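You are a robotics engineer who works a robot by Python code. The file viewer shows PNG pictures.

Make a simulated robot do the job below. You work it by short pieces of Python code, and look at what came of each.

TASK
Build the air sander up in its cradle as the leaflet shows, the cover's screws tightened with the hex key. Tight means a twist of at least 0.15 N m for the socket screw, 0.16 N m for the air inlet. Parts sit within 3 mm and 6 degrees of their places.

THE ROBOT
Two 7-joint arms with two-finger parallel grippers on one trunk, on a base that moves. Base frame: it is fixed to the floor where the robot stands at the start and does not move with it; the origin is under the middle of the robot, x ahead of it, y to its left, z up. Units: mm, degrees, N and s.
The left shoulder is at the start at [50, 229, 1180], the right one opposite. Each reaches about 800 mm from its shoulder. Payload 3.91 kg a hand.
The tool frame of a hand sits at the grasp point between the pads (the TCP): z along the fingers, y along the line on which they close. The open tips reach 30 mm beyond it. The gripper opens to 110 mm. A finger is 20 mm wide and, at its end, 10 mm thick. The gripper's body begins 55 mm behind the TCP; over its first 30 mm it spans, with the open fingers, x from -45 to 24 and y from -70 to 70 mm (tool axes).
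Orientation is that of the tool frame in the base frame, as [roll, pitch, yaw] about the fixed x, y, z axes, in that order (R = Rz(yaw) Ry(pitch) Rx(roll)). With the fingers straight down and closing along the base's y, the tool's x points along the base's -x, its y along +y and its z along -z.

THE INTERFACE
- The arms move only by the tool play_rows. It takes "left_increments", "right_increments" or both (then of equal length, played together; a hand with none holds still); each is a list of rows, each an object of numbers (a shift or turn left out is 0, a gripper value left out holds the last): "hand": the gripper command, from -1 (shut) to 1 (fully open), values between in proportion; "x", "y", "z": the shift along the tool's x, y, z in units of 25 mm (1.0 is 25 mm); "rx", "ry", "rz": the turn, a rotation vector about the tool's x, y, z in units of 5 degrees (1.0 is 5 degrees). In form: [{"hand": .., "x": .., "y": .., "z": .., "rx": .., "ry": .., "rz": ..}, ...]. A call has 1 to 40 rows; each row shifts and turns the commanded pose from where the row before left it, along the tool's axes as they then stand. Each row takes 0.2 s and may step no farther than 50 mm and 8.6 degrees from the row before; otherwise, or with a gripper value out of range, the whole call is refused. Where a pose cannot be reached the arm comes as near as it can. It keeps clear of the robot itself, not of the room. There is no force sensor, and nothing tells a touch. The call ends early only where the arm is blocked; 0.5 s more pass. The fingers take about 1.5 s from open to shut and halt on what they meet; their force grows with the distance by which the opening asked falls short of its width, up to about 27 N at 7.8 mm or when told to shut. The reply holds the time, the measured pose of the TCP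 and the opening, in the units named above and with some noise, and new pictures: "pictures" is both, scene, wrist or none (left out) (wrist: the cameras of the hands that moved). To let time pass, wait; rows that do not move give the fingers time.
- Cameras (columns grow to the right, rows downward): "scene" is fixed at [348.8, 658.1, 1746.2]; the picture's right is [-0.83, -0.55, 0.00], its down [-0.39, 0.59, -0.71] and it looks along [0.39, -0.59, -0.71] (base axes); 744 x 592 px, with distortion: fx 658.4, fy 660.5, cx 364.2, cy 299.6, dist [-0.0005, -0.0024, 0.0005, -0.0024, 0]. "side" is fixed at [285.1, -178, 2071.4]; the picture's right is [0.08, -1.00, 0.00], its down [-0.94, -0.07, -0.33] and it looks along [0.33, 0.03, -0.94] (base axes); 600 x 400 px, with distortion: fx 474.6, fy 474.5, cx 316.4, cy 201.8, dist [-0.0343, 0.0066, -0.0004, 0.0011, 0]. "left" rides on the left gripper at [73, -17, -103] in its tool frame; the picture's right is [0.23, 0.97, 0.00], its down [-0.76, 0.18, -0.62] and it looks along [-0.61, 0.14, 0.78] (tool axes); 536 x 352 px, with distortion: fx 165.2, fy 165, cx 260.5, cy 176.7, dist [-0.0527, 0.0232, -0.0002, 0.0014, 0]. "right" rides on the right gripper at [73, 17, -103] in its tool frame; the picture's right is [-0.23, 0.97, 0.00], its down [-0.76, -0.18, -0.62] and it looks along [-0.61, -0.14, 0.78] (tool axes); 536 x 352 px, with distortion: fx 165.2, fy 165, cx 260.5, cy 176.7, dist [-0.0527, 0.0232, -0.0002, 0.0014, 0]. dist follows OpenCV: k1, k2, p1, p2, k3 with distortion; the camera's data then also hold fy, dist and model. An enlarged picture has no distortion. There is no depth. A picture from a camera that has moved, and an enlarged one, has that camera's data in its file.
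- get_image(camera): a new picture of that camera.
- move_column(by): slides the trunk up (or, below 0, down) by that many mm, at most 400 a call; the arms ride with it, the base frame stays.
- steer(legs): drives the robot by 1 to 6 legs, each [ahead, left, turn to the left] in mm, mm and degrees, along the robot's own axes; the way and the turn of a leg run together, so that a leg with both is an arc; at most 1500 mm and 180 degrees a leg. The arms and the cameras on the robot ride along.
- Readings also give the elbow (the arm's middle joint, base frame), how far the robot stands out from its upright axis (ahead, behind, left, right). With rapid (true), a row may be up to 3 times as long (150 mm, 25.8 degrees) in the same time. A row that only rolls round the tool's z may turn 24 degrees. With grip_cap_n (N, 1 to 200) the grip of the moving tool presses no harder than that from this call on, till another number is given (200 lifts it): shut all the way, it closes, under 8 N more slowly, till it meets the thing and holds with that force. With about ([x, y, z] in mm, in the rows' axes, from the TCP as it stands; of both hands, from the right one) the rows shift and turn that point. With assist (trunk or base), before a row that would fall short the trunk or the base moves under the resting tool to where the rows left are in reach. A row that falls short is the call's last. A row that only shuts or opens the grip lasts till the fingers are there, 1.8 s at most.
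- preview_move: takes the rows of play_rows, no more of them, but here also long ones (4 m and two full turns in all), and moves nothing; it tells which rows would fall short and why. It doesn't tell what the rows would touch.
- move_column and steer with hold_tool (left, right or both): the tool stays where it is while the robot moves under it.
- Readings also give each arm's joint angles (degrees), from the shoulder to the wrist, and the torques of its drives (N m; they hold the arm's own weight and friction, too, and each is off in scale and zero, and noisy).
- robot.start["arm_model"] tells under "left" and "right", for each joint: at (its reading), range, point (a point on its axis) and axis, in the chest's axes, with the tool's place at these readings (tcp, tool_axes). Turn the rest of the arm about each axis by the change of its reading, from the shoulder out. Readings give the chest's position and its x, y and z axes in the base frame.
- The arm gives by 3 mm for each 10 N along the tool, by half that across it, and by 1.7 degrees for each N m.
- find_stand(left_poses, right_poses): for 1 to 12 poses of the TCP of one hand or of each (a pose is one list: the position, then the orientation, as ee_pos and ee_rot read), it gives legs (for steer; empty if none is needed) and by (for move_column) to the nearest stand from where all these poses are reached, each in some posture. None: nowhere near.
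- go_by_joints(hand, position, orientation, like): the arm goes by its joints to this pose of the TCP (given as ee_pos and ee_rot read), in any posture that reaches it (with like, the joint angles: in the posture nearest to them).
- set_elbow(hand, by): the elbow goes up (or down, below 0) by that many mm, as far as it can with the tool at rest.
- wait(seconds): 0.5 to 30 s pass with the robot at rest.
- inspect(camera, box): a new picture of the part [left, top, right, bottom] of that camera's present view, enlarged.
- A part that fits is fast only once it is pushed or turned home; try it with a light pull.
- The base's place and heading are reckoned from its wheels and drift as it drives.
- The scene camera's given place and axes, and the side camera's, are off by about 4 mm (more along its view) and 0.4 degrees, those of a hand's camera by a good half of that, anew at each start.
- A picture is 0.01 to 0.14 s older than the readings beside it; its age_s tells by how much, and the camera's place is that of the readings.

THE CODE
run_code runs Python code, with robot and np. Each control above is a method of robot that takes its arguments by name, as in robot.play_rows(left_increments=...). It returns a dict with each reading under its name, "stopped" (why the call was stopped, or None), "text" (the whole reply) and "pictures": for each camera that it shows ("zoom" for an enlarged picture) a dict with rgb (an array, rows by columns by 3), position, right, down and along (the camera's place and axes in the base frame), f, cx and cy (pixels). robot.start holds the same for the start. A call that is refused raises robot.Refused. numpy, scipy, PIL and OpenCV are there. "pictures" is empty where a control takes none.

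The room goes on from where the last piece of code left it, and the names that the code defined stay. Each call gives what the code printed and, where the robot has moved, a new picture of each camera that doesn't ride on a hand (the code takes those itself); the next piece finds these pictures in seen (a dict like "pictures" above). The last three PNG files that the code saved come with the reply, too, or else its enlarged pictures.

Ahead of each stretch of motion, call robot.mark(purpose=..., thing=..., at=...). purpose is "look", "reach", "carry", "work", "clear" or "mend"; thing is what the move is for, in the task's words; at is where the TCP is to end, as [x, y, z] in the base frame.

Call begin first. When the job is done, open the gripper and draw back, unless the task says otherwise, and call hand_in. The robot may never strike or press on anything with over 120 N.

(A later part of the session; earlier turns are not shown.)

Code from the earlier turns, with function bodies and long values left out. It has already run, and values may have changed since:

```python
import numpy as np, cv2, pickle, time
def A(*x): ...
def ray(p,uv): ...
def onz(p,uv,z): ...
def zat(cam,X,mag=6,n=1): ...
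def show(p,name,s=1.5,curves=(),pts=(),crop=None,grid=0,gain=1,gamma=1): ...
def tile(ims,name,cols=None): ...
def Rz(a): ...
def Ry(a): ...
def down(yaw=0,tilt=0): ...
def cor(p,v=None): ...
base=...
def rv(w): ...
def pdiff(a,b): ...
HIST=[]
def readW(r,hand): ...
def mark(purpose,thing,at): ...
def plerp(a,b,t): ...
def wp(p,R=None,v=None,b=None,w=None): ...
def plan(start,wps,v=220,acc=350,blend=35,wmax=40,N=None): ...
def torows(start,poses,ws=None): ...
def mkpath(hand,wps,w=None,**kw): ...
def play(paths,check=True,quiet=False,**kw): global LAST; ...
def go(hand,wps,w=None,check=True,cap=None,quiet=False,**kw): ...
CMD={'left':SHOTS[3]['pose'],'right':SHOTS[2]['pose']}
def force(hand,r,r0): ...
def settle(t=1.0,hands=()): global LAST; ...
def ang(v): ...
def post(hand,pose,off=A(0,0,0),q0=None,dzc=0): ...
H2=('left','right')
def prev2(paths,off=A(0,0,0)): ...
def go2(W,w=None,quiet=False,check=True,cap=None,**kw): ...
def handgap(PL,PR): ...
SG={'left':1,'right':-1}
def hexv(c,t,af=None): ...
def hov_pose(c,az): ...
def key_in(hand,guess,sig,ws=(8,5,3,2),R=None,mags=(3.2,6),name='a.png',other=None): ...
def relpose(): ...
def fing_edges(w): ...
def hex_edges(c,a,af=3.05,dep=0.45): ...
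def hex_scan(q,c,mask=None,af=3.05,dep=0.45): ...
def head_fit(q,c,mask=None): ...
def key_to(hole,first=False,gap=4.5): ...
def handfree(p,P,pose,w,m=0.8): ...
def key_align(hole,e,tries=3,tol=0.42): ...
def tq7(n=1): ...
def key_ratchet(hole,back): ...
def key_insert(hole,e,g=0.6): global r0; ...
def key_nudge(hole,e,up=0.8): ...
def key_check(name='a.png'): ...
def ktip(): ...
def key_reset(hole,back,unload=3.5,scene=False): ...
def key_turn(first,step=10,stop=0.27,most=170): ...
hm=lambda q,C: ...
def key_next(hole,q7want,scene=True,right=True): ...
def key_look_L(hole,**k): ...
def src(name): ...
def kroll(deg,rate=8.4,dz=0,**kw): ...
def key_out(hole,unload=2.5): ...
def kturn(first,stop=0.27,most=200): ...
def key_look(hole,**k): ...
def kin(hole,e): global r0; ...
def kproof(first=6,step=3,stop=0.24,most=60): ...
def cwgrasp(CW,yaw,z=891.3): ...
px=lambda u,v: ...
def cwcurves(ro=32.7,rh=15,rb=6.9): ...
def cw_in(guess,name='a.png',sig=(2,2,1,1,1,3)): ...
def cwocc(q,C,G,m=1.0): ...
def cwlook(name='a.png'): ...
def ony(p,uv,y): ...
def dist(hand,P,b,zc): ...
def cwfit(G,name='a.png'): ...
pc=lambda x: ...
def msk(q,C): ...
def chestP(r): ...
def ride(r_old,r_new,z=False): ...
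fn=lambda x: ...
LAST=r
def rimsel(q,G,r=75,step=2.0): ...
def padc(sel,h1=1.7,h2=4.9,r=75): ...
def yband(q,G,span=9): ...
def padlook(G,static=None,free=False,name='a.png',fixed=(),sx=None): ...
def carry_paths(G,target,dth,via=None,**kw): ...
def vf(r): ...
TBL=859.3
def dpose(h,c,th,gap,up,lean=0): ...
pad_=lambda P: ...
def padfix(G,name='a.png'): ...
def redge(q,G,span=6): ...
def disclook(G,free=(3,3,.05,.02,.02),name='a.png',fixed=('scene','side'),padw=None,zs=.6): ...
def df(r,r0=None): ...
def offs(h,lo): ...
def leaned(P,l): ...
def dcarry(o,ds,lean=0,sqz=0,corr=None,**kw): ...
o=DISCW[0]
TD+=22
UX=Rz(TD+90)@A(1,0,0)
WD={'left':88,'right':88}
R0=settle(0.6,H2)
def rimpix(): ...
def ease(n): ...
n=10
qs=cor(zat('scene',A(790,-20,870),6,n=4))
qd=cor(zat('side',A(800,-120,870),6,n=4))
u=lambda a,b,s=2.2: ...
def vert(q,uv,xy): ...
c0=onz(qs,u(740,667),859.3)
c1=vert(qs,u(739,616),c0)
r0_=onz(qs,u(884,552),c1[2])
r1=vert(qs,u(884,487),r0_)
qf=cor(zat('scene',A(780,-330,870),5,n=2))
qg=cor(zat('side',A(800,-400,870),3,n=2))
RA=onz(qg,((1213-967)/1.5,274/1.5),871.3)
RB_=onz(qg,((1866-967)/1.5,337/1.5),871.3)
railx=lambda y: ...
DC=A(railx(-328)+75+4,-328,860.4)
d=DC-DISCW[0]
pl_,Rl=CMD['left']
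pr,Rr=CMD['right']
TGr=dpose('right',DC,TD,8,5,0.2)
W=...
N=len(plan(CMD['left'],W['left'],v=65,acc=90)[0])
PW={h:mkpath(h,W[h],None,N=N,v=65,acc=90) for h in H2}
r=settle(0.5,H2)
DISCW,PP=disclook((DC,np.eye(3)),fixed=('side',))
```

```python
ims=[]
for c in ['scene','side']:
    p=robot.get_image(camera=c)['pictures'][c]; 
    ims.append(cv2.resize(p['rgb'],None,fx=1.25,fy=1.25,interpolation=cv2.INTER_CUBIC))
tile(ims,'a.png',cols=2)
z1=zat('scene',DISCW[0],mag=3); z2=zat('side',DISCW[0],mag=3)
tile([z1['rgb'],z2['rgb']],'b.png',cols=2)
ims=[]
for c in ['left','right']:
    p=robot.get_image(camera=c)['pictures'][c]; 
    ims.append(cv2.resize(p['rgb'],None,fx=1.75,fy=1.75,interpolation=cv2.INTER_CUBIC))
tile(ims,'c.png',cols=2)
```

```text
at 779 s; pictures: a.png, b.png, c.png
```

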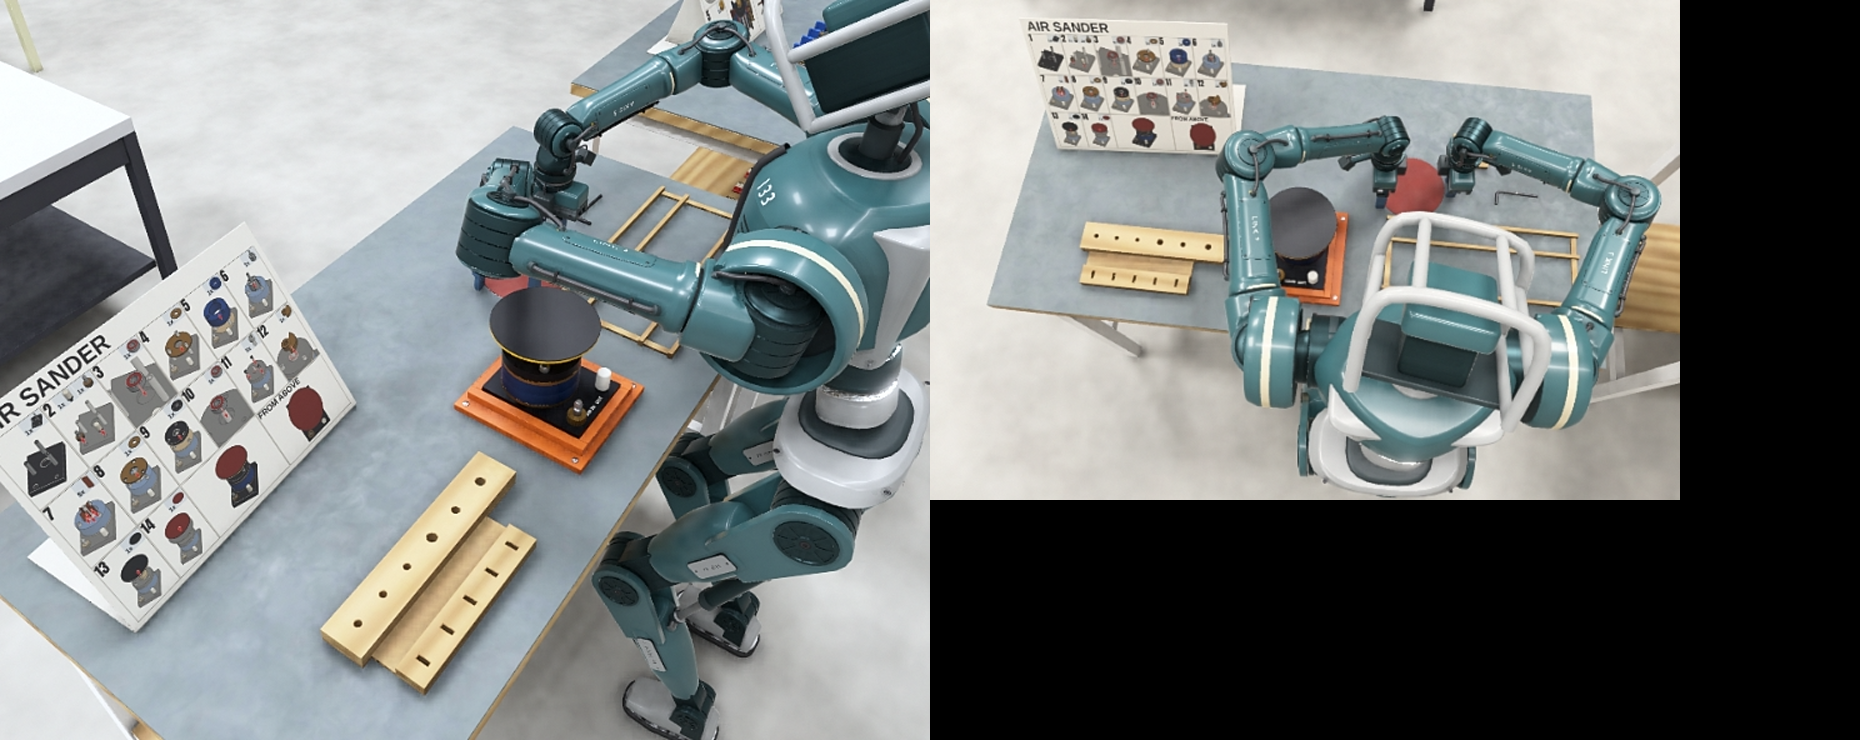

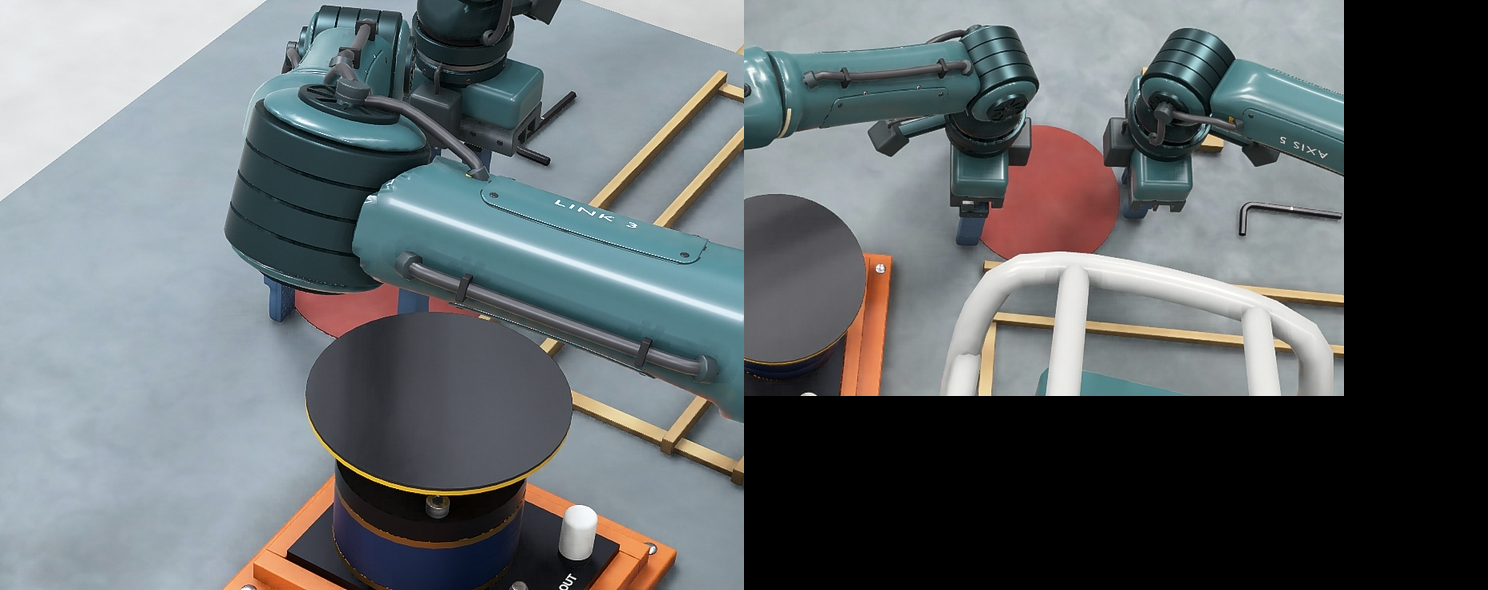

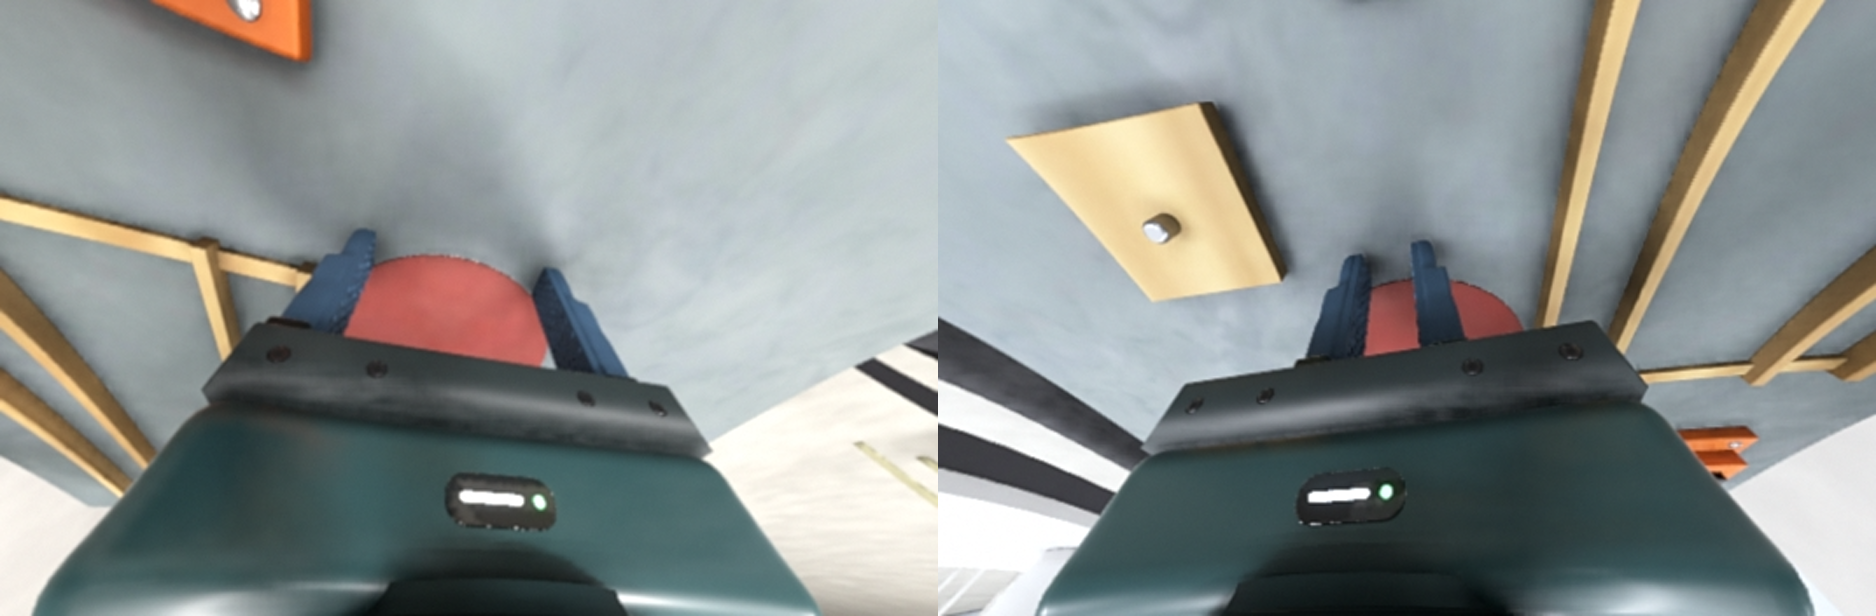

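```python
np.set_printoptions(precision=2,suppress=True,linewidth=200)
for h in H2:
    print(h)
    L=[(c,r) for hh,c,r in HIST if hh==h][-34:]
    for c,r in L:
        try:
            rd=readW(r,h); F=force(h,r,R0)
            print('%.1f'%r['time'],c[0],'rd',rd[0],'d',pdiff(rd,c),'w %.1f'%r[h+'_width'],'F',np.round(np.array(F)[:3],1))
        except Exception as e: print(e)
print(R0['time'], LAST['time'])
```

```text
36.5 [ 722.13  -94.49 1041.7 ] rd [ 721.04  -96.38 1040.1 ] d [-1.08 -1.88 -1.6   0.21 -0.07  0.21] w 5.0 F [-0.5  0.8  8.6]
737.1 [ 722.13  -94.49 1041.7 ] rd [ 720.94  -96.38 1040.2 ] d [-1.18 -1.89 -1.5   0.21 -0.07  0.21] w 5.0 F [-0.9  0.8  8.9]
738.3 [ 720.33  -93.09 1029.7 ] rd [ 719.63  -94.59 1032.5 ] d [-0.69 -1.49  2.8   0.23 -0.17  0.21] w 4.8 F [-2.4  1.2 18. ]
739.5 [ 720.33  -93.09 1025.7 ] rd [ 719.74  -94.79 1032.5 ] d [-0.59 -1.69  6.8   0.33 -0.16  0.21] w 4.8 F [-3.9  5.3 25.5]
740.5 [ 720.33  -93.09 1020.7 ] rd [ 719.64  -94.79 1032.4 ] d [-0.69 -1.69 11.7   0.45 -0.34  0.31] w 4.8 F [-4.4  7.1 34.4]
741.9 [ 720.33  -93.09 1013.7 ] rd [ 719.44  -94.79 1032.3 ] d [-0.89 -1.69 18.6   0.3  -0.66  0.41] w 4.8 F [-5.5  8.  52.9]
745.7 [1006.14  -92.3   911.3 ] rd [1005.32  -91.95  912.6 ] d [-0.81  0.35  1.3   0.41 -0.04  0.21] w 39.8 F [-0.5 -0.5 -0.1]
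746.3 [1006.14  -92.3   911.3 ] rd [1005.23  -92.35  912.7 ] d [-0.91 -0.05  1.4   0.38 -0.14  0.21] w 39.8 F [-0.2 -0.7 -0.2]
747.7 [1005.29  -97.16  890.16] rd [1004.05  -97.05  891.8 ] d [-1.24  0.11  1.64  0.45 -0.15  0.36] w 39.8 F [-0.5 -0.5  0.1]
748.3 [1005.29  -97.16  890.16] rd [1003.95  -97.05  891.8 ] d [-1.34  0.11  1.64  0.45 -0.15  0.36] w 39.8 F [-0.3 -0.9 -0.4]
749.2 [1005.01  -97.06  886.96] rd [1004.85  -95.85  890.4 ] d [-0.16  1.21  3.44  0.41 -0.24  0.36] w 39.5 F [0.6 0.4 5. ]
749.8 [1005.01  -97.06  886.96] rd [1004.85  -95.85  890.4 ] d [-0.16  1.21  3.44  0.45 -0.15  0.36] w 39.5 F [1.  0.6 4.9]
751.7 [1002.1  -105.05  886.96] rd [1001.67 -100.77  889.4 ] d [-0.43  4.28  2.44  1.07 -0.48  0.66] w 40.1 F [ 4.  10.7  5.6]
752.3 [1002.1  -105.05  886.96] rd [1001.57 -100.77  889.4 ] d [-0.53  4.28  2.44  1.17 -0.51  0.66] w 40.1 F [ 3.8 10.9  5.4]
754.3 [1002.1  -105.05  899.96] rd [1003.17 -101.26  901.5 ] d [ 1.08  3.79  1.54  1.23 -0.32  0.56] w 40.1 F [ 3.8  9.7 -0.9]
754.9 [1002.1  -105.05  899.96] rd [1003.27 -101.16  901.3 ] d [ 1.18  3.89  1.34  1.23 -0.32  0.56] w 40.1 F [2.9 9.7 0.3]
756.5 [1001.1  -105.05  887.66] rd [1002.18 -101.76  890.2 ] d [ 1.08  3.28  2.54  0.85 -0.34  0.28] w 40.1 F [3.1 9.8 2. ]
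757.5 [1001.1  -105.05  887.66] rd [1000.5  -106.27  889.9 ] d [-0.6  -1.23  2.24  0.04  0.06 -0.02] w 87.6 F [-1.  -0.2  2. ]
759.5 [ 997.03 -116.24  887.66] rd [ 998.93 -111.68  890.  ] d [ 1.91  4.56  2.34  0.66 -0.27  0.38] w 88.8 F [2.8 9.4 5.1]
760.1 [ 997.03 -116.24  887.66] rd [ 998.83 -111.58  890.  ] d [ 1.81  4.66  2.34  0.79 -0.21  0.48] w 88.8 F [2.7 9.1 5.3]
764.6 [933.01 -97.54 909.1 ] rd [932.96 -98.84 909.3 ] d [-0.05 -1.3   0.2   0.22 -0.12 -0.21] w 87.4 F [0.1 0.4 0.4]
765.1 [933.01 -97.54 909.1 ] rd [933.06 -98.74 909.3 ] d [ 0.05 -1.2   0.2   0.22 -0.02 -0.22] w 87.4 F [-0.3  0.6  1.3]
767.5 [944.82 -97.45 891.61] rd [945.16 -98.77 891.5 ] d [ 0.34 -1.32 -0.11 -0.22  0.01 -0.14] w 87.4 F [-0.9  0.2  1.2]
768.1 [944.82 -97.45 891.61] rd [945.26 -98.77 891.5 ] d [ 0.44 -1.32 -0.11 -0.22  0.01 -0.14] w 87.4 F [-0. -0. -0.]
771.0 [ 944.84 -106.61  887.66] rd [ 947.09 -103.46  890.3 ] d [ 2.25  3.15  2.64  0.29 -0.07  0.26] w 89.1 F [0.9 7.9 5.1]
771.5 [ 944.84 -106.61  887.66] rd [ 947.09 -103.46  890.3 ] d [ 2.25  3.15  2.64  0.29 -0.07  0.26] w 88.7 F [0.7 7.1 5.5]
774.2 [ 944.86 -107.21  885.16] rd [ 943.9  -106.58  890.8 ] d [-0.95  0.63  5.64 -0.31 -0.09 -0.04] w 87.6 F [0.9 3.  9. ]
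778.0 [ 876.29 -259.03  887.36] rd [ 875.42 -258.85  889.3 ] d [-0.86  0.18  1.94 -0.21 -0.09  0.06] w 87.6 F [0.5 3.6 9.4]
778.6 [ 876.29 -259.03  887.36] rd [ 875.42 -258.75  889.3 ] d [-0.86  0.28  1.94 -0.31 -0.09  0.06] w 87.9 F [1.1 3.4 8.8]
right
717.2 [1013.88 -527.99  919.09] rd [1014.11 -535.21  919.2 ] d [ 0.24 -7.21  0.11 -0.77 -0.78  0.25] w 50.5 F [ 10.3 -12.4  -0.8]
717.8 [1013.88 -527.99  919.09] rd [1014.11 -535.21  919.2 ] d [ 0.24 -7.21  0.11 -0.77 -0.78  0.15] w 50.5 F [ 10.1 -12.4  -1. ]
719.6 [1013.88 -527.99  955.09] rd [1014.21 -535.31  955.  ] d [ 0.34 -7.31 -0.09 -0.91 -0.74  0.06] w 50.5 F [ 11.2 -14.4  -2.1]
720.1 [1013.88 -527.99  955.09] rd [1014.31 -535.3   955.1 ] d [ 0.44 -7.31  0.01 -0.91 -0.74  0.06] w 50.5 F [ 11.  -14.6  -1.7]
725.8 [ 750.87 -161.43 1049.46] rd [ 749.55 -170.83 1048.8 ] d [-1.33 -9.4  -0.66 -1.2  -0.36  0.18] w 50.8 F [  9.8 -22.4   2.3]
726.4 [ 750.87 -161.43 1049.46] rd [ 749.44 -170.53 1048.9 ] d [-1.43 -9.1  -0.56 -1.2  -0.36  0.18] w 50.8 F [  9.8 -21.7   2.9]
727.7 [ 752.72 -159.31 1033.8 ] rd [ 750.33 -167.32 1033.1 ] d [-2.39 -8.02 -0.7  -1.04 -0.73 -0.24] w 51.1 F [ 10.4 -17.7   3.2]
728.3 [ 752.72 -159.31 1033.8 ] rd [ 750.33 -167.32 1033.  ] d [-2.39 -8.02 -0.8  -1.   -0.82 -0.25] w 51.1 F [ 10.4 -17.    2. ]
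730.0 [ 753.12 -159.31 1023.8 ] rd [ 750.83 -167.02 1021.4 ] d [-2.29 -7.71 -2.4  -1.   -0.82  0.05] w 51.1 F [  8.9 -17.3   4.3]
730.5 [ 753.12 -159.31 1023.8 ] rd [ 750.83 -167.02 1021.2 ] d [-2.29 -7.71 -2.6  -0.95 -0.69 -0.04] w 51.1 F [  8.9 -17.1   3.1]
732.3 [ 753.12 -159.31 1016.4 ] rd [ 750.63 -168.32 1018.2 ] d [-2.49 -9.01  1.8  -0.64 -0.88  0.04] w 51.1 F [  9.4 -15.1   6.4]
732.8 [ 753.12 -159.31 1016.4 ] rd [ 750.63 -168.32 1018.2 ] d [-2.49 -9.01  1.8  -0.64 -0.88  0.04] w 51.1 F [  9.7 -15.1   7.2]
736.5 [ 944.19 -262.49  911.3 ] rd [ 939.76 -265.    912.3 ] d [-4.43 -2.51  1.   -0.   -0.    0.51] w 10.3 F [-0.4 -0.4 -1.7]
737.1 [ 944.19 -262.49  911.3 ] rd [ 939.66 -265.1   912.4 ] d [-4.53 -2.61  1.1   0.09 -0.03  0.51] w 10.3 F [ 0.1 -0.3 -0.5]
746.3 [ 944.19 -262.49  911.3 ] rd [ 939.26 -266.01  912.1 ] d [-4.93 -3.51  0.8   0.13  0.06  0.51] w 10.3 F [ 0.1 -0.3 -1.2]
747.7 [ 949.99 -257.36  891.07] rd [ 944.33 -260.58  891.8 ] d [-5.66 -3.22  0.73  0.44 -0.06  0.86] w 10.3 F [ 0.1 -0.6 -0.6]
748.3 [ 949.99 -257.36  891.07] rd [ 944.23 -260.48  891.9 ] d [-5.76 -3.12  0.83  0.44 -0.06  0.86] w 10.3 F [ 0.2 -0.4 -0.7]
749.2 [ 950.93 -257.7   888.27] rd [ 944.83 -260.48  890.4 ] d [-6.1  -2.77  2.13  0.16 -0.05  0.86] w 10.3 F [-0.2 -0.6  4.7]
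749.8 [ 950.93 -257.7   888.27] rd [ 944.83 -260.48  890.4 ] d [-6.1  -2.77  2.13  0.19  0.04  0.86] w 10.2 F [ 0.2 -0.1  3.5]
751.7 [ 953.6  -250.37  888.27] rd [ 948.51 -255.56  890.  ] d [-5.09 -5.18  1.73 -0.5   0.19  0.76] w 10.3 F [ -4.9 -12.4   7. ]
752.3 [ 953.6  -250.37  888.27] rd [ 948.41 -255.56  890.  ] d [-5.19 -5.18  1.73 -0.59  0.22  0.76] w 10.3 F [ -5.3 -12.3   7.5]
754.3 [ 953.6  -250.37  901.27] rd [ 949.42 -257.35  900.6 ] d [-4.18 -6.98 -0.67 -0.87  0.32  0.76] w 10.3 F [ -5.4 -13.2   1. ]
754.9 [ 953.6  -250.37  901.27] rd [ 949.51 -257.25  900.6 ] d [-4.08 -6.88 -0.67 -0.87  0.32  0.76] w 10.3 F [ -5.2 -12.7   1.2]
756.5 [ 948.6  -253.37  888.77] rd [ 948.01 -256.56  889.8 ] d [-0.59 -3.18  1.03 -0.87  0.24  0.06] w 10.3 F [ -6.  -13.9   9. ]
760.1 [ 948.6  -253.37  888.77] rd [ 947.31 -256.36  889.6 ] d [-1.29 -2.99  0.83 -0.55  0.23  0.16] w 10.3 F [ -5.8 -12.    7.4]
764.6 [ 939.57 -245.08  910.21] rd [ 937.74 -242.71  910.  ] d [-1.83  2.37 -0.21  0.02 -0.36  0.14] w 10.3 F [ 0.3 -0.5 -0.8]
765.1 [ 939.57 -245.08  910.21] rd [ 937.74 -242.71  909.9 ] d [-1.83  2.37 -0.31  0.02 -0.36  0.14] w 10.3 F [-0.1 -0.8 -1.2]
767.5 [ 951.26 -250.56  892.13] rd [ 952.07 -248.44  892.1 ] d [ 0.8   2.13 -0.03 -0.11  0.06 -0.17] w 88.2 F [-0.4 -0.5  1.2]
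768.1 [ 951.26 -250.56  892.13] rd [ 951.97 -248.44  892.1 ] d [ 0.7   2.13 -0.03 -0.11  0.06 -0.17] w 88.2 F [-0. -0. -0.]
771.0 [ 950.34 -241.19  888.33] rd [ 951.04 -242.54  890.7 ] d [ 0.7  -1.35  2.37 -0.31  0.05  0.13] w 88.2 F [-2.  -9.8  8. ]
771.5 [ 950.34 -241.19  888.33] rd [ 950.93 -242.34  890.7 ] d [ 0.6  -1.15  2.37 -0.41  0.05  0.13] w 88.4 F [-1.9 -9.3  8.6]
774.2 [ 950.18 -236.77  922.83] rd [ 951.   -235.04  922.8 ] d [ 0.81  1.73 -0.03  0.2  -0.13  0.33] w 87.2 F [ 0.  -0.1  1.2]
778.0 [ 882.83 -420.07  894.26] rd [ 882.67 -416.71  891.4 ] d [-0.15  3.36 -2.86 -0.1   0.1   0.11] w 24.2 F [ 0.6 -0.9 -1.5]
778.6 [ 882.83 -420.07  894.26] rd [ 882.67 -416.31  891.7 ] d [-0.16  3.76 -2.56 -0.2   0.09  0.11] w 24.2 F [ 0.4 -1.3 -1.5]
768.1 778.6
at 779 s; pictures: none, as the robot has not moved
```

```python
R1=LAST
mark('reach','sanding disc',CMD['right'][0]+A(0,3,-4.3))
p=CMD['right'][0]
go('right',[wp(p+UX*1.5+A(0,0,-4.3),v=15,b=1),wp(p+UX*3.0+A(0,0,-4.3),v=10)])
settle(0.5,H2)
df(LAST,R1)
G=disclook(DISCW,free=(3,3,0.05,0.02,0.02))
```

```text
right t=779.4 cmd [ 882.72 -417.07  889.96] read-cmd [-0.76  1.76  0.04 -0.2   0.09  0.11] w=23.8 q=[92, 28, -106, 90, -88, 75, 149] tq=[15.15, -3.4, 4.53, -1.6, 0.07, -0.21, -0.18]
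 left t=779.9 cmd [ 876.29 -259.03  887.36] read-cmd [-0.86  0.18  1.94 -0.31 -0.09 -0.04] w=87.9 q=[98, 15, -114, 85, 100, -69, -21] tq=[10.45, -1.7, 3.56, 0.71, 0.55, 0.4, 0.05]
 right t=779.9 cmd [ 882.72 -417.07  889.96] read-cmd [-0.66  1.76  0.04 -0.3  -0.11  0.11] w=23.9 q=[92, 28, -106, 90, -88, 75, 149] tq=[15.62, -2.98, 4.47, -1.55, 0.06, -0.39, -0.06]
left up -0.5 along -0.1 (wrist 0.6) z 889.30 w 87.9 | right up 5.0 along 2.9 (wrist 3.2) z 890.00 w 23.9
disc [ 878.74 -328.42  860.4 ] tilt [0.   0.01] seen-read [0.37 0.58 0.6 ] [ 1.1  -0.52  0.04] n [[63, 0], [49, 0], [39, 0], [19, 0], [27, 0], [70, 0]] med 0.27 good 0.94
   left tip corners: gap [-0.29 -0.27] z-top [-0.25 -0.11] side off -0.0 lean -0.18 roll -0.08 w 87.9 seen-cmd [-0.26  0.9   2.89]
   right tip corners: gap [2.99 2.57] z-top [-0.83 -0.85] side off 1.3 lean -0.06 roll 0.03 w 23.9 seen-cmd [ 0.39  1.94 -0.4 ]
at 780 s; pictures: scene, side, a.png
```

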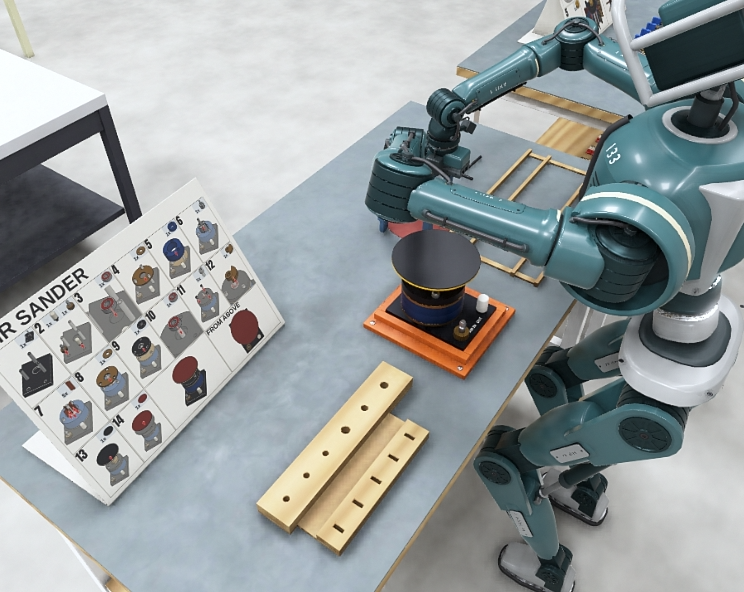

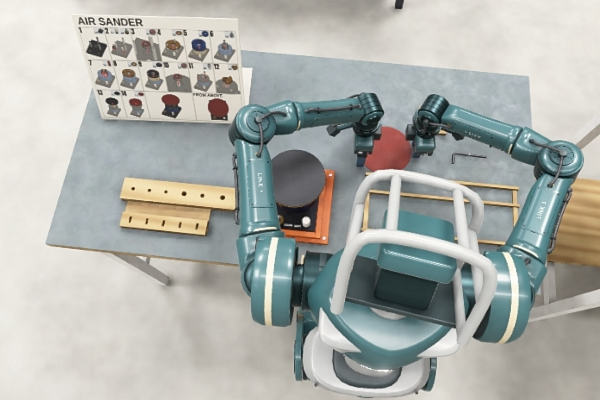

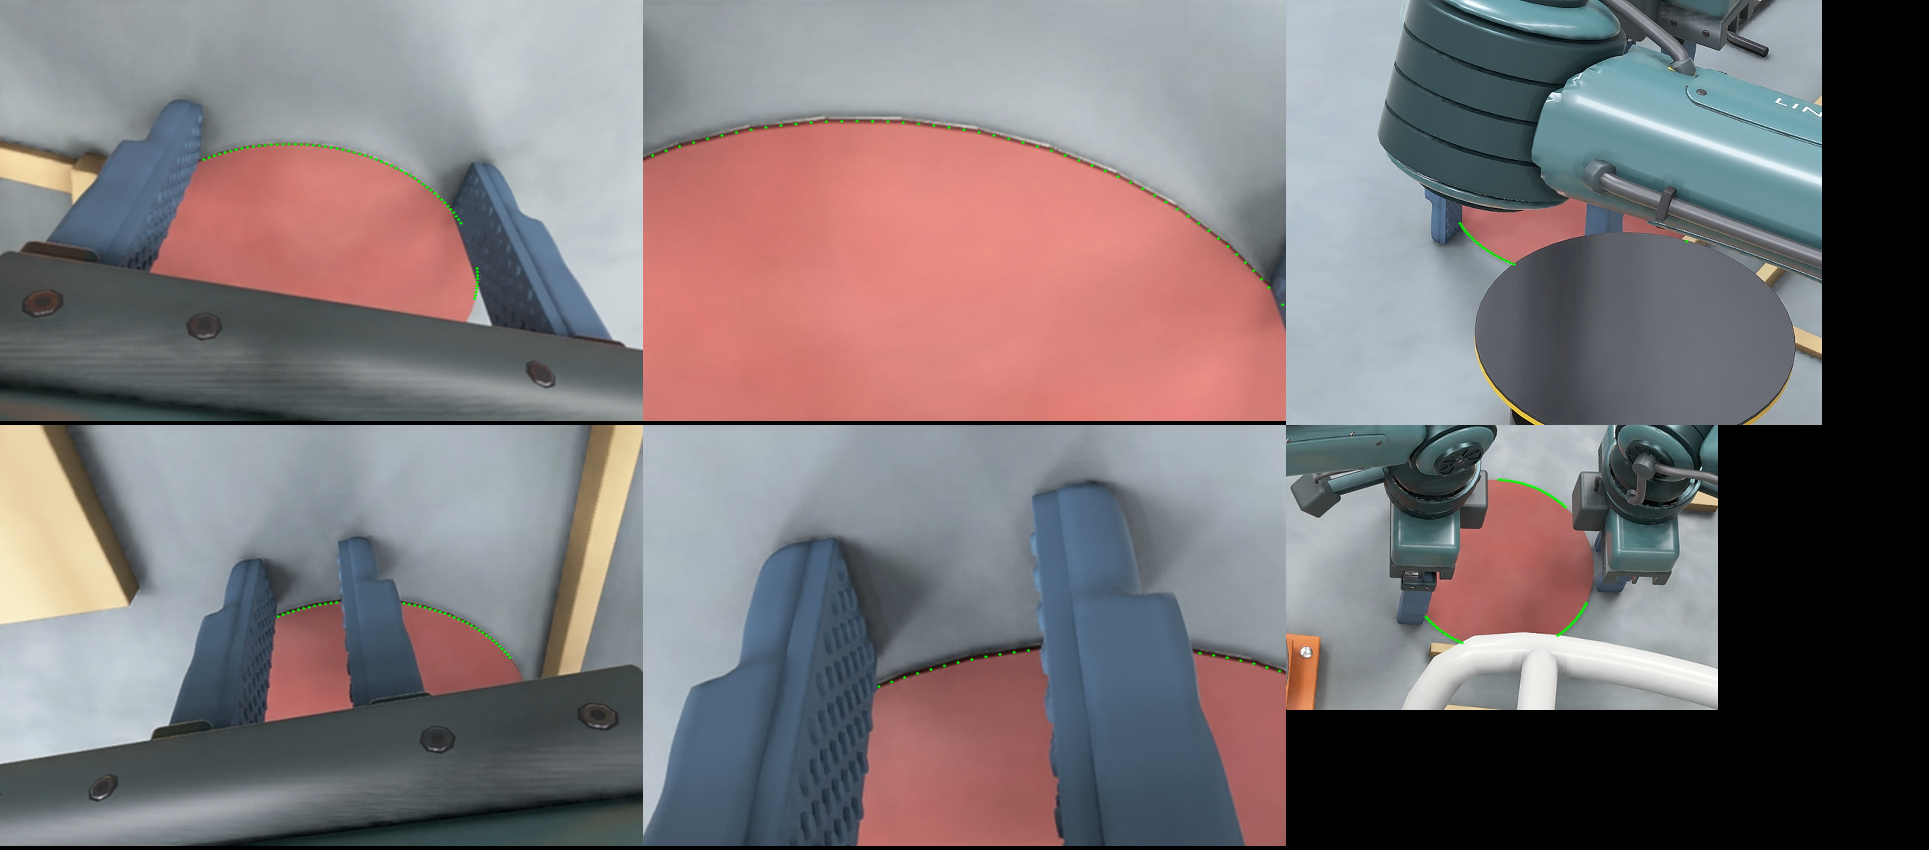

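```python
DISCW=G if isinstance(G,tuple) and len(G)==2 else DISCW
print(DISCW[0])
o=A(DISCW[0][0],DISCW[0][1],TBL+2.0)   # command frame: tips lie about 2 mm lower there
o[2]=TBL-1.0
SQ={'left':-UX*3.0,'right':UX*5.6+A(-0.9,0,0)}
base={h:(CMD[h][0]+SQ[h],CMD[h][1]) for h in H2}
hop=[(5,0,0,0),(13,0,0,0),(19,-2.5,0,0),(20,-13,0,0),(20,-26,0,0),(19,-36,0,0),(17,-42,1.0,0),(14.5,-44,3,0),(12,-44,5.2,0),(10.5,-44,6.3,0),(10.5,-44,6.3,1.5),(10.5,-44,6.3,4.5),(10.5,-44,6.3,7.5)]
def hoppose(h,dz,dx,ro,sp):
    R=Ry(ro); p,Q=base[h]
    return (o+R@(p+SG[h]*UX*sp-o)+A(dx,0,dz+(0.5 if h=='right' else 0)),R@Q)
PH={h:[hoppose(h,*k) for k in hop] for h in H2}
WH={h:[None]*len(hop) for h in H2}
for sp,w in [(11,84),(14.5,72),(17,58),(18.5,44),(19,44)]:
    PH['left'].append(hoppose('left',10.5,-44,6.3,sp)); WH['left'].append(w)
print(Ry(6.3)@A(1,0,0), PH['left'][-1][0],PH['right'][-1][0], min(handgap(a,b) for a,b in zip(PH['left'],PH['right'])))
n=len(PH['left'])
args={h+'_increments':torows(CMD[h],[base[h]]+PH[h]+[PH[h][-1]]*(n-len(PH[h])),[None]+WH[h]+[None]*(n-len(PH[h]))) for h in H2}
print(robot.preview_move(**args)['text'])
for h in H2: print(h,post(h,PH[h][-1]))
```

```text
(array([ 878.74, -328.42,  860.4 ]), array([[ 1.,  0.,  0.],
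       [ 0.,  1., -0.],
       [-0.,  0.,  1.]]))
Traceback (most recent call last):
  File "code288", line 3, in <module>
    o=A(DISCW[0][0],DISCW[0][1],TBL+2.0)   # command frame: tips lie about 2 mm lower there
ValueError: setting an array element with a sequence. The requested array has an inhomogeneous shape after 1 dimensions. The detected shape was (3,) + inhomogeneous part.
at 780 s; pictures: none, as the robot has not moved
```

```python
DISCW=G[0]; print(DISCW[0], G[1])
o=A(DISCW[0][0],DISCW[0][1],TBL-1.0)
SQ={'left':-UX*3.0,'right':UX*5.6+A(-0.9,0,0)}
base={h:(CMD[h][0]+SQ[h],CMD[h][1]) for h in H2}
hop=[(5,0,0,0),(13,0,0,0),(19,-2.5,0,0),(20,-13,0,0),(20,-26,0,0),(19,-36,0,0),(17,-42,1.0,0),(14.5,-44,3,0),(12,-44,5.2,0),(10.5,-44,6.3,0),(10.5,-44,6.3,1.5),(10.5,-44,6.3,4.5),(10.5,-44,6.3,7.5)]
def hoppose(h,dz,dx,ro,sp):
    R=Ry(ro); p,Q=base[h]
    return (o+R@(p+SG[h]*UX*sp-o)+A(dx,0,dz+(0.5 if h=='right' else 0)),R@Q)
def mkhop():
    PH={h:[hoppose(h,*k) for k in hop] for h in H2}
    WH={h:[None]*len(hop) for h in H2}
    for sp,w in [(11,84),(14.5,72),(17,58),(18.5,44),(19,44)]:
        PH['left'].append(hoppose('left',10.5,-44,6.3,sp)); WH['left'].append(w)
    return PH,WH
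PH,WH=mkhop()
print(Ry(6.3)@A(1,0,0), PH['left'][-1][0],PH['right'][-1][0], min(handgap(a,b) for a,b in zip(PH['left'],PH['right'])))
n=len(PH['left'])
args={h+'_increments':torows(CMD[h],[base[h]]+PH[h]+[PH[h][-1]]*(n-len(PH[h])),[None]+WH[h]+[None]*(n-len(PH[h]))) for h in H2}
print(robot.preview_move(**args)['text'])
for h in H2: print(h,post(h,PH[h][-1]))
print(railx(-330),railx(-410),RA,RB_)
```

```text
[ 878.74 -328.42  860.4 ] {'left': (array([ 876.03, -258.14,  890.25]), array([[-0.04,  1.  ,  0.  ],
       [ 1.  ,  0.04,  0.  ],
       [ 0.  ,  0.  , -1.  ]])), 'right': (array([ 883.12, -415.13,  889.56]), array([[ 0.04, -1.  ,  0.  ],
       [-1.  , -0.04, -0.  ],
       [ 0.  , -0.  , -1.  ]]))}
[ 0.99  0.   -0.11] [ 834.94 -243.04  898.02] [ 841.35 -418.97  900.43] 33.81397756147899
every row is in reach
left [98, 19, -113, 91, 104, -73, -20]
right [92, 32, -104, 96, -84, 80, 151]
800.555913622716 798.2692991581649 [ 802.06 -277.52  871.3 ] [ 790.6  -678.26  871.3 ]
at 780 s; pictures: scene, side
```

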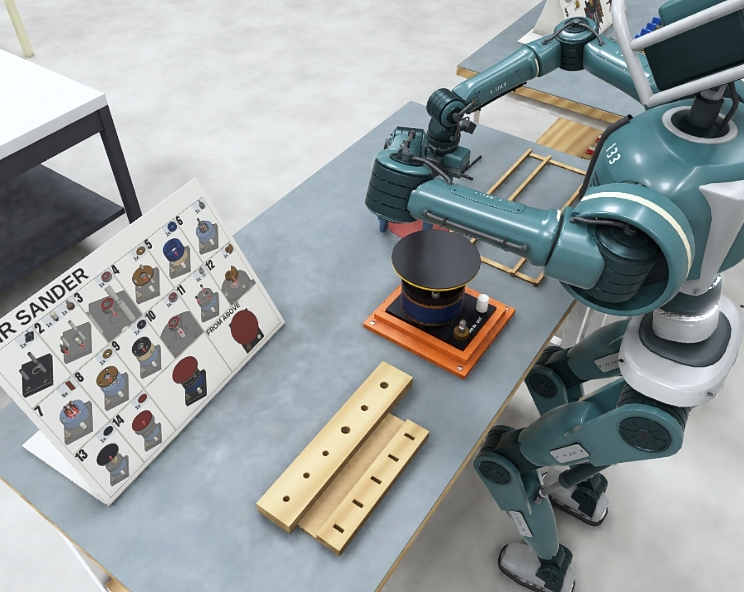

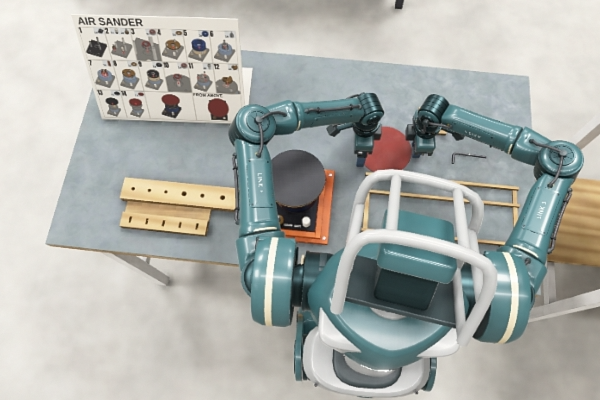

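```python
mark('work','sanding disc',base['right'][0])
r=go2({h:[wp(base[h][0],v=10)] for h in H2},check=False)
df(r,R1)
Fr=np.array(force('right',r,R1))[:3]; Fl=np.array(force('left',r,R1))[:3]
print(Fl,Fr)
if -17<Fr@UX<-6:
    mark('carry','sanding disc',PH['right'][-1][0])
    r=play({h:(PH[h],WH[h]) for h in H2},check=False)
    df(r,R1)
    Gs=(A(834.7,-328.4,TBL+8.2+1.1),Ry(6.3))
    G=disclook(Gs,free=(4,4,2,2,2))
```

```text
left t=781.1 cmd [ 876.39 -262.03  887.36] read-cmd [ 0.04  0.79  3.24  0.19 -0.17  0.16] w=88.7 q=[98, 14, -114, 84, 100, -70, -21] tq=[10.71, -3.21, 5.38, 0.14, 0.64, 1.38, 0.06]
 right t=781.1 cmd [ 881.63 -411.48  889.96] read-cmd [ 0.83 -1.74  0.94 -0.6  -0.12  0.01] w=24.3 q=[92, 28, -106, 90, -88, 75, 149] tq=[14.27, -6.72, 4.97, -0.64, 0.81, -1.4, -0.13]
left up -0.8 along 4.9 (wrist 4.2) z 890.60 w 88.7 | right up 8.1 along 9.6 (wrist 8.5) z 890.90 w 24.3
[-1.15  4.84 -0.83] [-1.28 -9.61  8.07]
 left t=784.8 cmd [ 834.94 -243.04  898.02] read-cmd [-0.8  -0.33  1.28  0.05  0.03  0.12] w=43.4 q=[98, 20, -112, 92, 104, -73, -20] tq=[13.6, -0.06, 4.87, -0.68, 0.14, -0.14, 0.06]
 right t=784.8 cmd [ 841.35 -418.97  900.43] read-cmd [ 0.12  3.44 -1.73 -0.11 -0.3   0.14] w=24.1 q=[93, 31, -105, 96, -84, 79, 151] tq=[16.22, -1.99, 4.88, -1.64, 0.18, 0.35, -0.1]
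left up -7.7 along -3.4 (wrist 3.2) z 899.30 w 43.4 | right up 1.0 along -0.0 (wrist 0.4) z 898.70 w 24.1
disc [ 834.76 -332.16  868.92] tilt [0.31 6.59] seen-read [1.34 0.19 0.18] [ 2.13 -1.48 -0.11] n [[40, 0], [27, 0], [42, 0], [16, 0], [0, 0], [86, 0]] med 0.13 good 0.99
   left tip corners: gap [7.63 8.17] z-top [-0.3  -0.18] side off -1.0 lean -0.64 roll 6.40 w 43.4 seen-cmd [0.61 0.65 1.27]
   right tip corners: gap [0.5  0.02] z-top [0.69 0.45] side off 1.5 lean 0.34 roll -5.98 w 24.1 seen-cmd [ 1.05  2.58 -2.04]
at 785 s; pictures: scene, side, a.png
```

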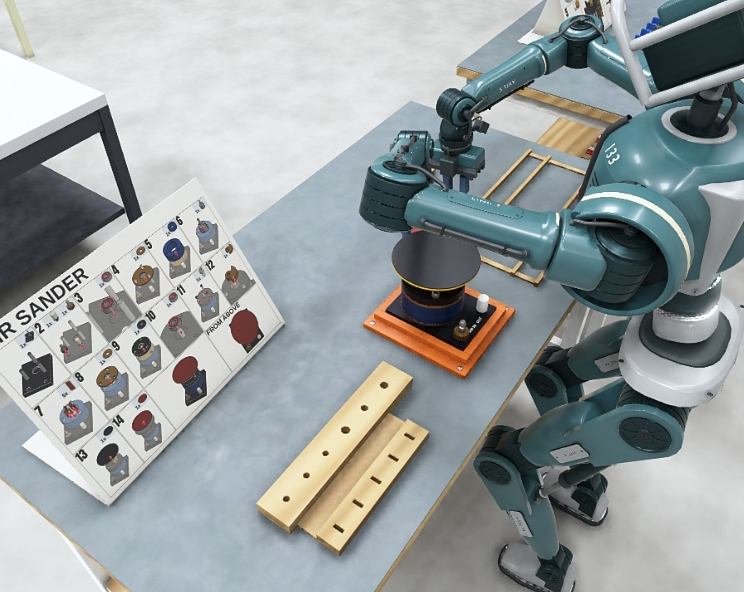

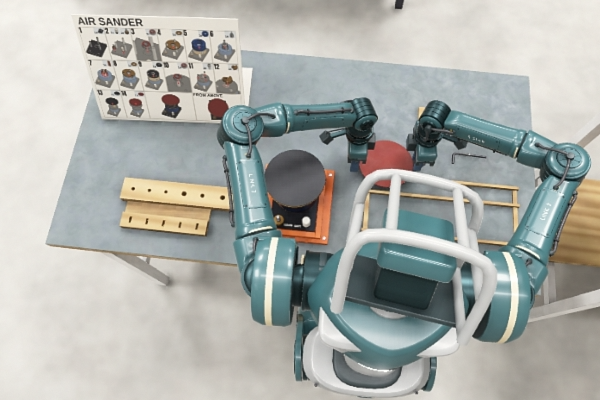

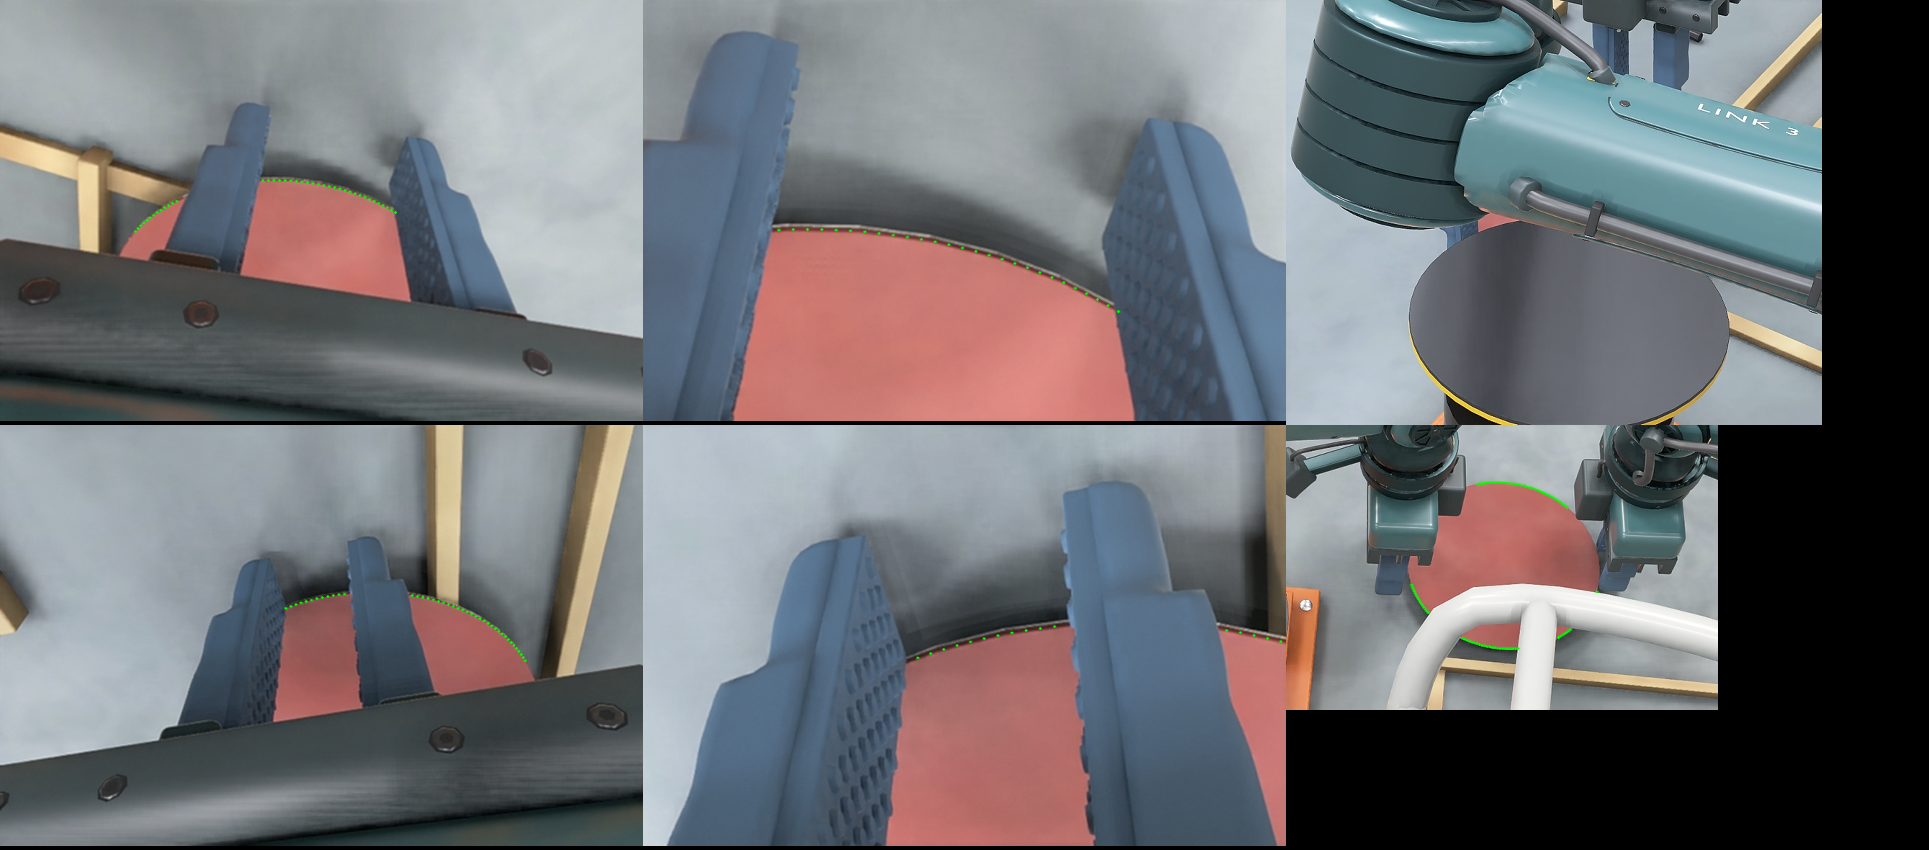

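```python
DT=(G[0][0].copy(),rv(A(0.19,6.45,0))); SEEN=G[1]
WD={'left':44,'right':24}
def gpose(h,D,th,gap,dep,lean,w=None):
    w=w or WD[h]; a=(90 if h=='left' else 270)+th; u=Rz(a)@A(1,0,0); R=down(a-180,lean)
    p=u*(np.sqrt(75**2-w*w/4)+gap)+A(0,0,-0.6)-R@A(-10,0,30-dep+0.6)
    return D[0]+D[1]@p, D[1]@R
def lowest(h,P,w=None):
    w=w or WD[h]
    Q=np.array([A(x,s*y,30.4) for x in(-10,10) for s in(-1,1) for y in(w/2,w/2+10)]); return (P[0]+Q@P[1].T)[:,2].min()-TBL
DEP={}
for h in H2:
    P=gpose(h,DT,TD,2.5,4,2.5); DEP[h]=4+lowest(h,P)-0.0
    P=gpose(h,DT,TD,2.5,DEP[h],2.5); print(h,DEP[h],lowest(h,P),P[0],pdiff(P,SEEN[h]),pdiff(SEEN[h],CMD[h]))
```

```text
left 5.476305558667036 0.01028351261163607 [ 834.52 -247.01  893.45] [-1.03 -4.62 -5.84 -2.71 -0.08 -0.  ] [ 0.61  0.65  1.27 -0.01  0.04  0.17]
right 5.221949227663117 0.009282209643629358 [ 840.51 -419.82  892.45] [-1.88 -3.42 -5.94  2.54  0.54 -0.33] [ 1.05  2.58 -2.04 -0.07 -0.3   0.07]
at 785 s; pictures: none, as the robot has not moved
```

```python
def tocmd(h,P,seen,cmd=None):
    cmd=cmd or CMD[h]
    dR=P[1]@seen[1].T
    return (cmd[0]+P[0]-seen[0], dR@cmd[1])
TG={h:tocmd(h,gpose(h,DT,TD,2.5,DEP[h],2.5),SEEN[h]) for h in H2}
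mark('reach','sanding disc',TG['right'][0])
pr=CMD['right']; mid=plerp(pr,TG['right'],0.6); mid=(A(TG['right'][0][0],pr[0][1]-3.3,pr[0][2]+0.2),mid[1])
r=go2({'left':[wp(*TG['left'],v=15)],'right':[wp(*mid,v=14,b=1.5),wp(*TG['right'],v=14)]})
R2=HIST[-3][2] if False else None
RF=[rr for hh,c,rr in HIST if abs(rr['time']-784.8)<0.2][-1]
df(r,RF)
G=disclook(DT,free=(3,3,0.5,0.3,0.3))
```

```text
left t=786.0 cmd [ 833.91 -247.66  892.17] read-cmd [-0.04 -0.22  1.73 -0.14 -0.    0.12] w=43.4 q=[97, 20, -112, 93, 103, -71, -20] tq=[12.82, -0.48, 4.73, 0.15, 0.21, 0.32, 0.07]
 right t=786.0 cmd [ 839.46 -422.4   894.49] read-cmd [ 1.53  2.06 -1.09  0.13 -0.25  0.07] w=24.1 q=[91, 33, -104, 96, -83, 77, 150] tq=[15.57, -1.32, 4.85, -1.0, 0.19, 0.19, -0.17]
left up 2.6 along 2.4 (wrist 2.1) z 893.90 w 43.4 | right up 1.0 along 0.7 (wrist 0.7) z 893.40 w 24.1
disc [ 834.79 -332.15  868.85] tilt [0.26 6.59] seen-read [ 1.69 -0.04  0.19] [ 0.93 -0.35 -0.09] n [[41, 0], [24, 0], [37, 0], [16, 0], [0, 0], [90, 0]] med 0.13 good 0.99
   left tip corners: gap [1.75 1.91] z-top [-5.1  -4.99] side off -0.3 lean 2.20 roll 6.43 w 43.4 seen-cmd [1.04 0.45 1.66]
   right tip corners: gap [2.48 2.43] z-top [-4.08 -4.12] side off 0.1 lean 3.09 roll -6.49 w 24.1 seen-cmd [ 1.33  2.31 -1.14]
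at 786 s; pictures: scene, side, a.png
```

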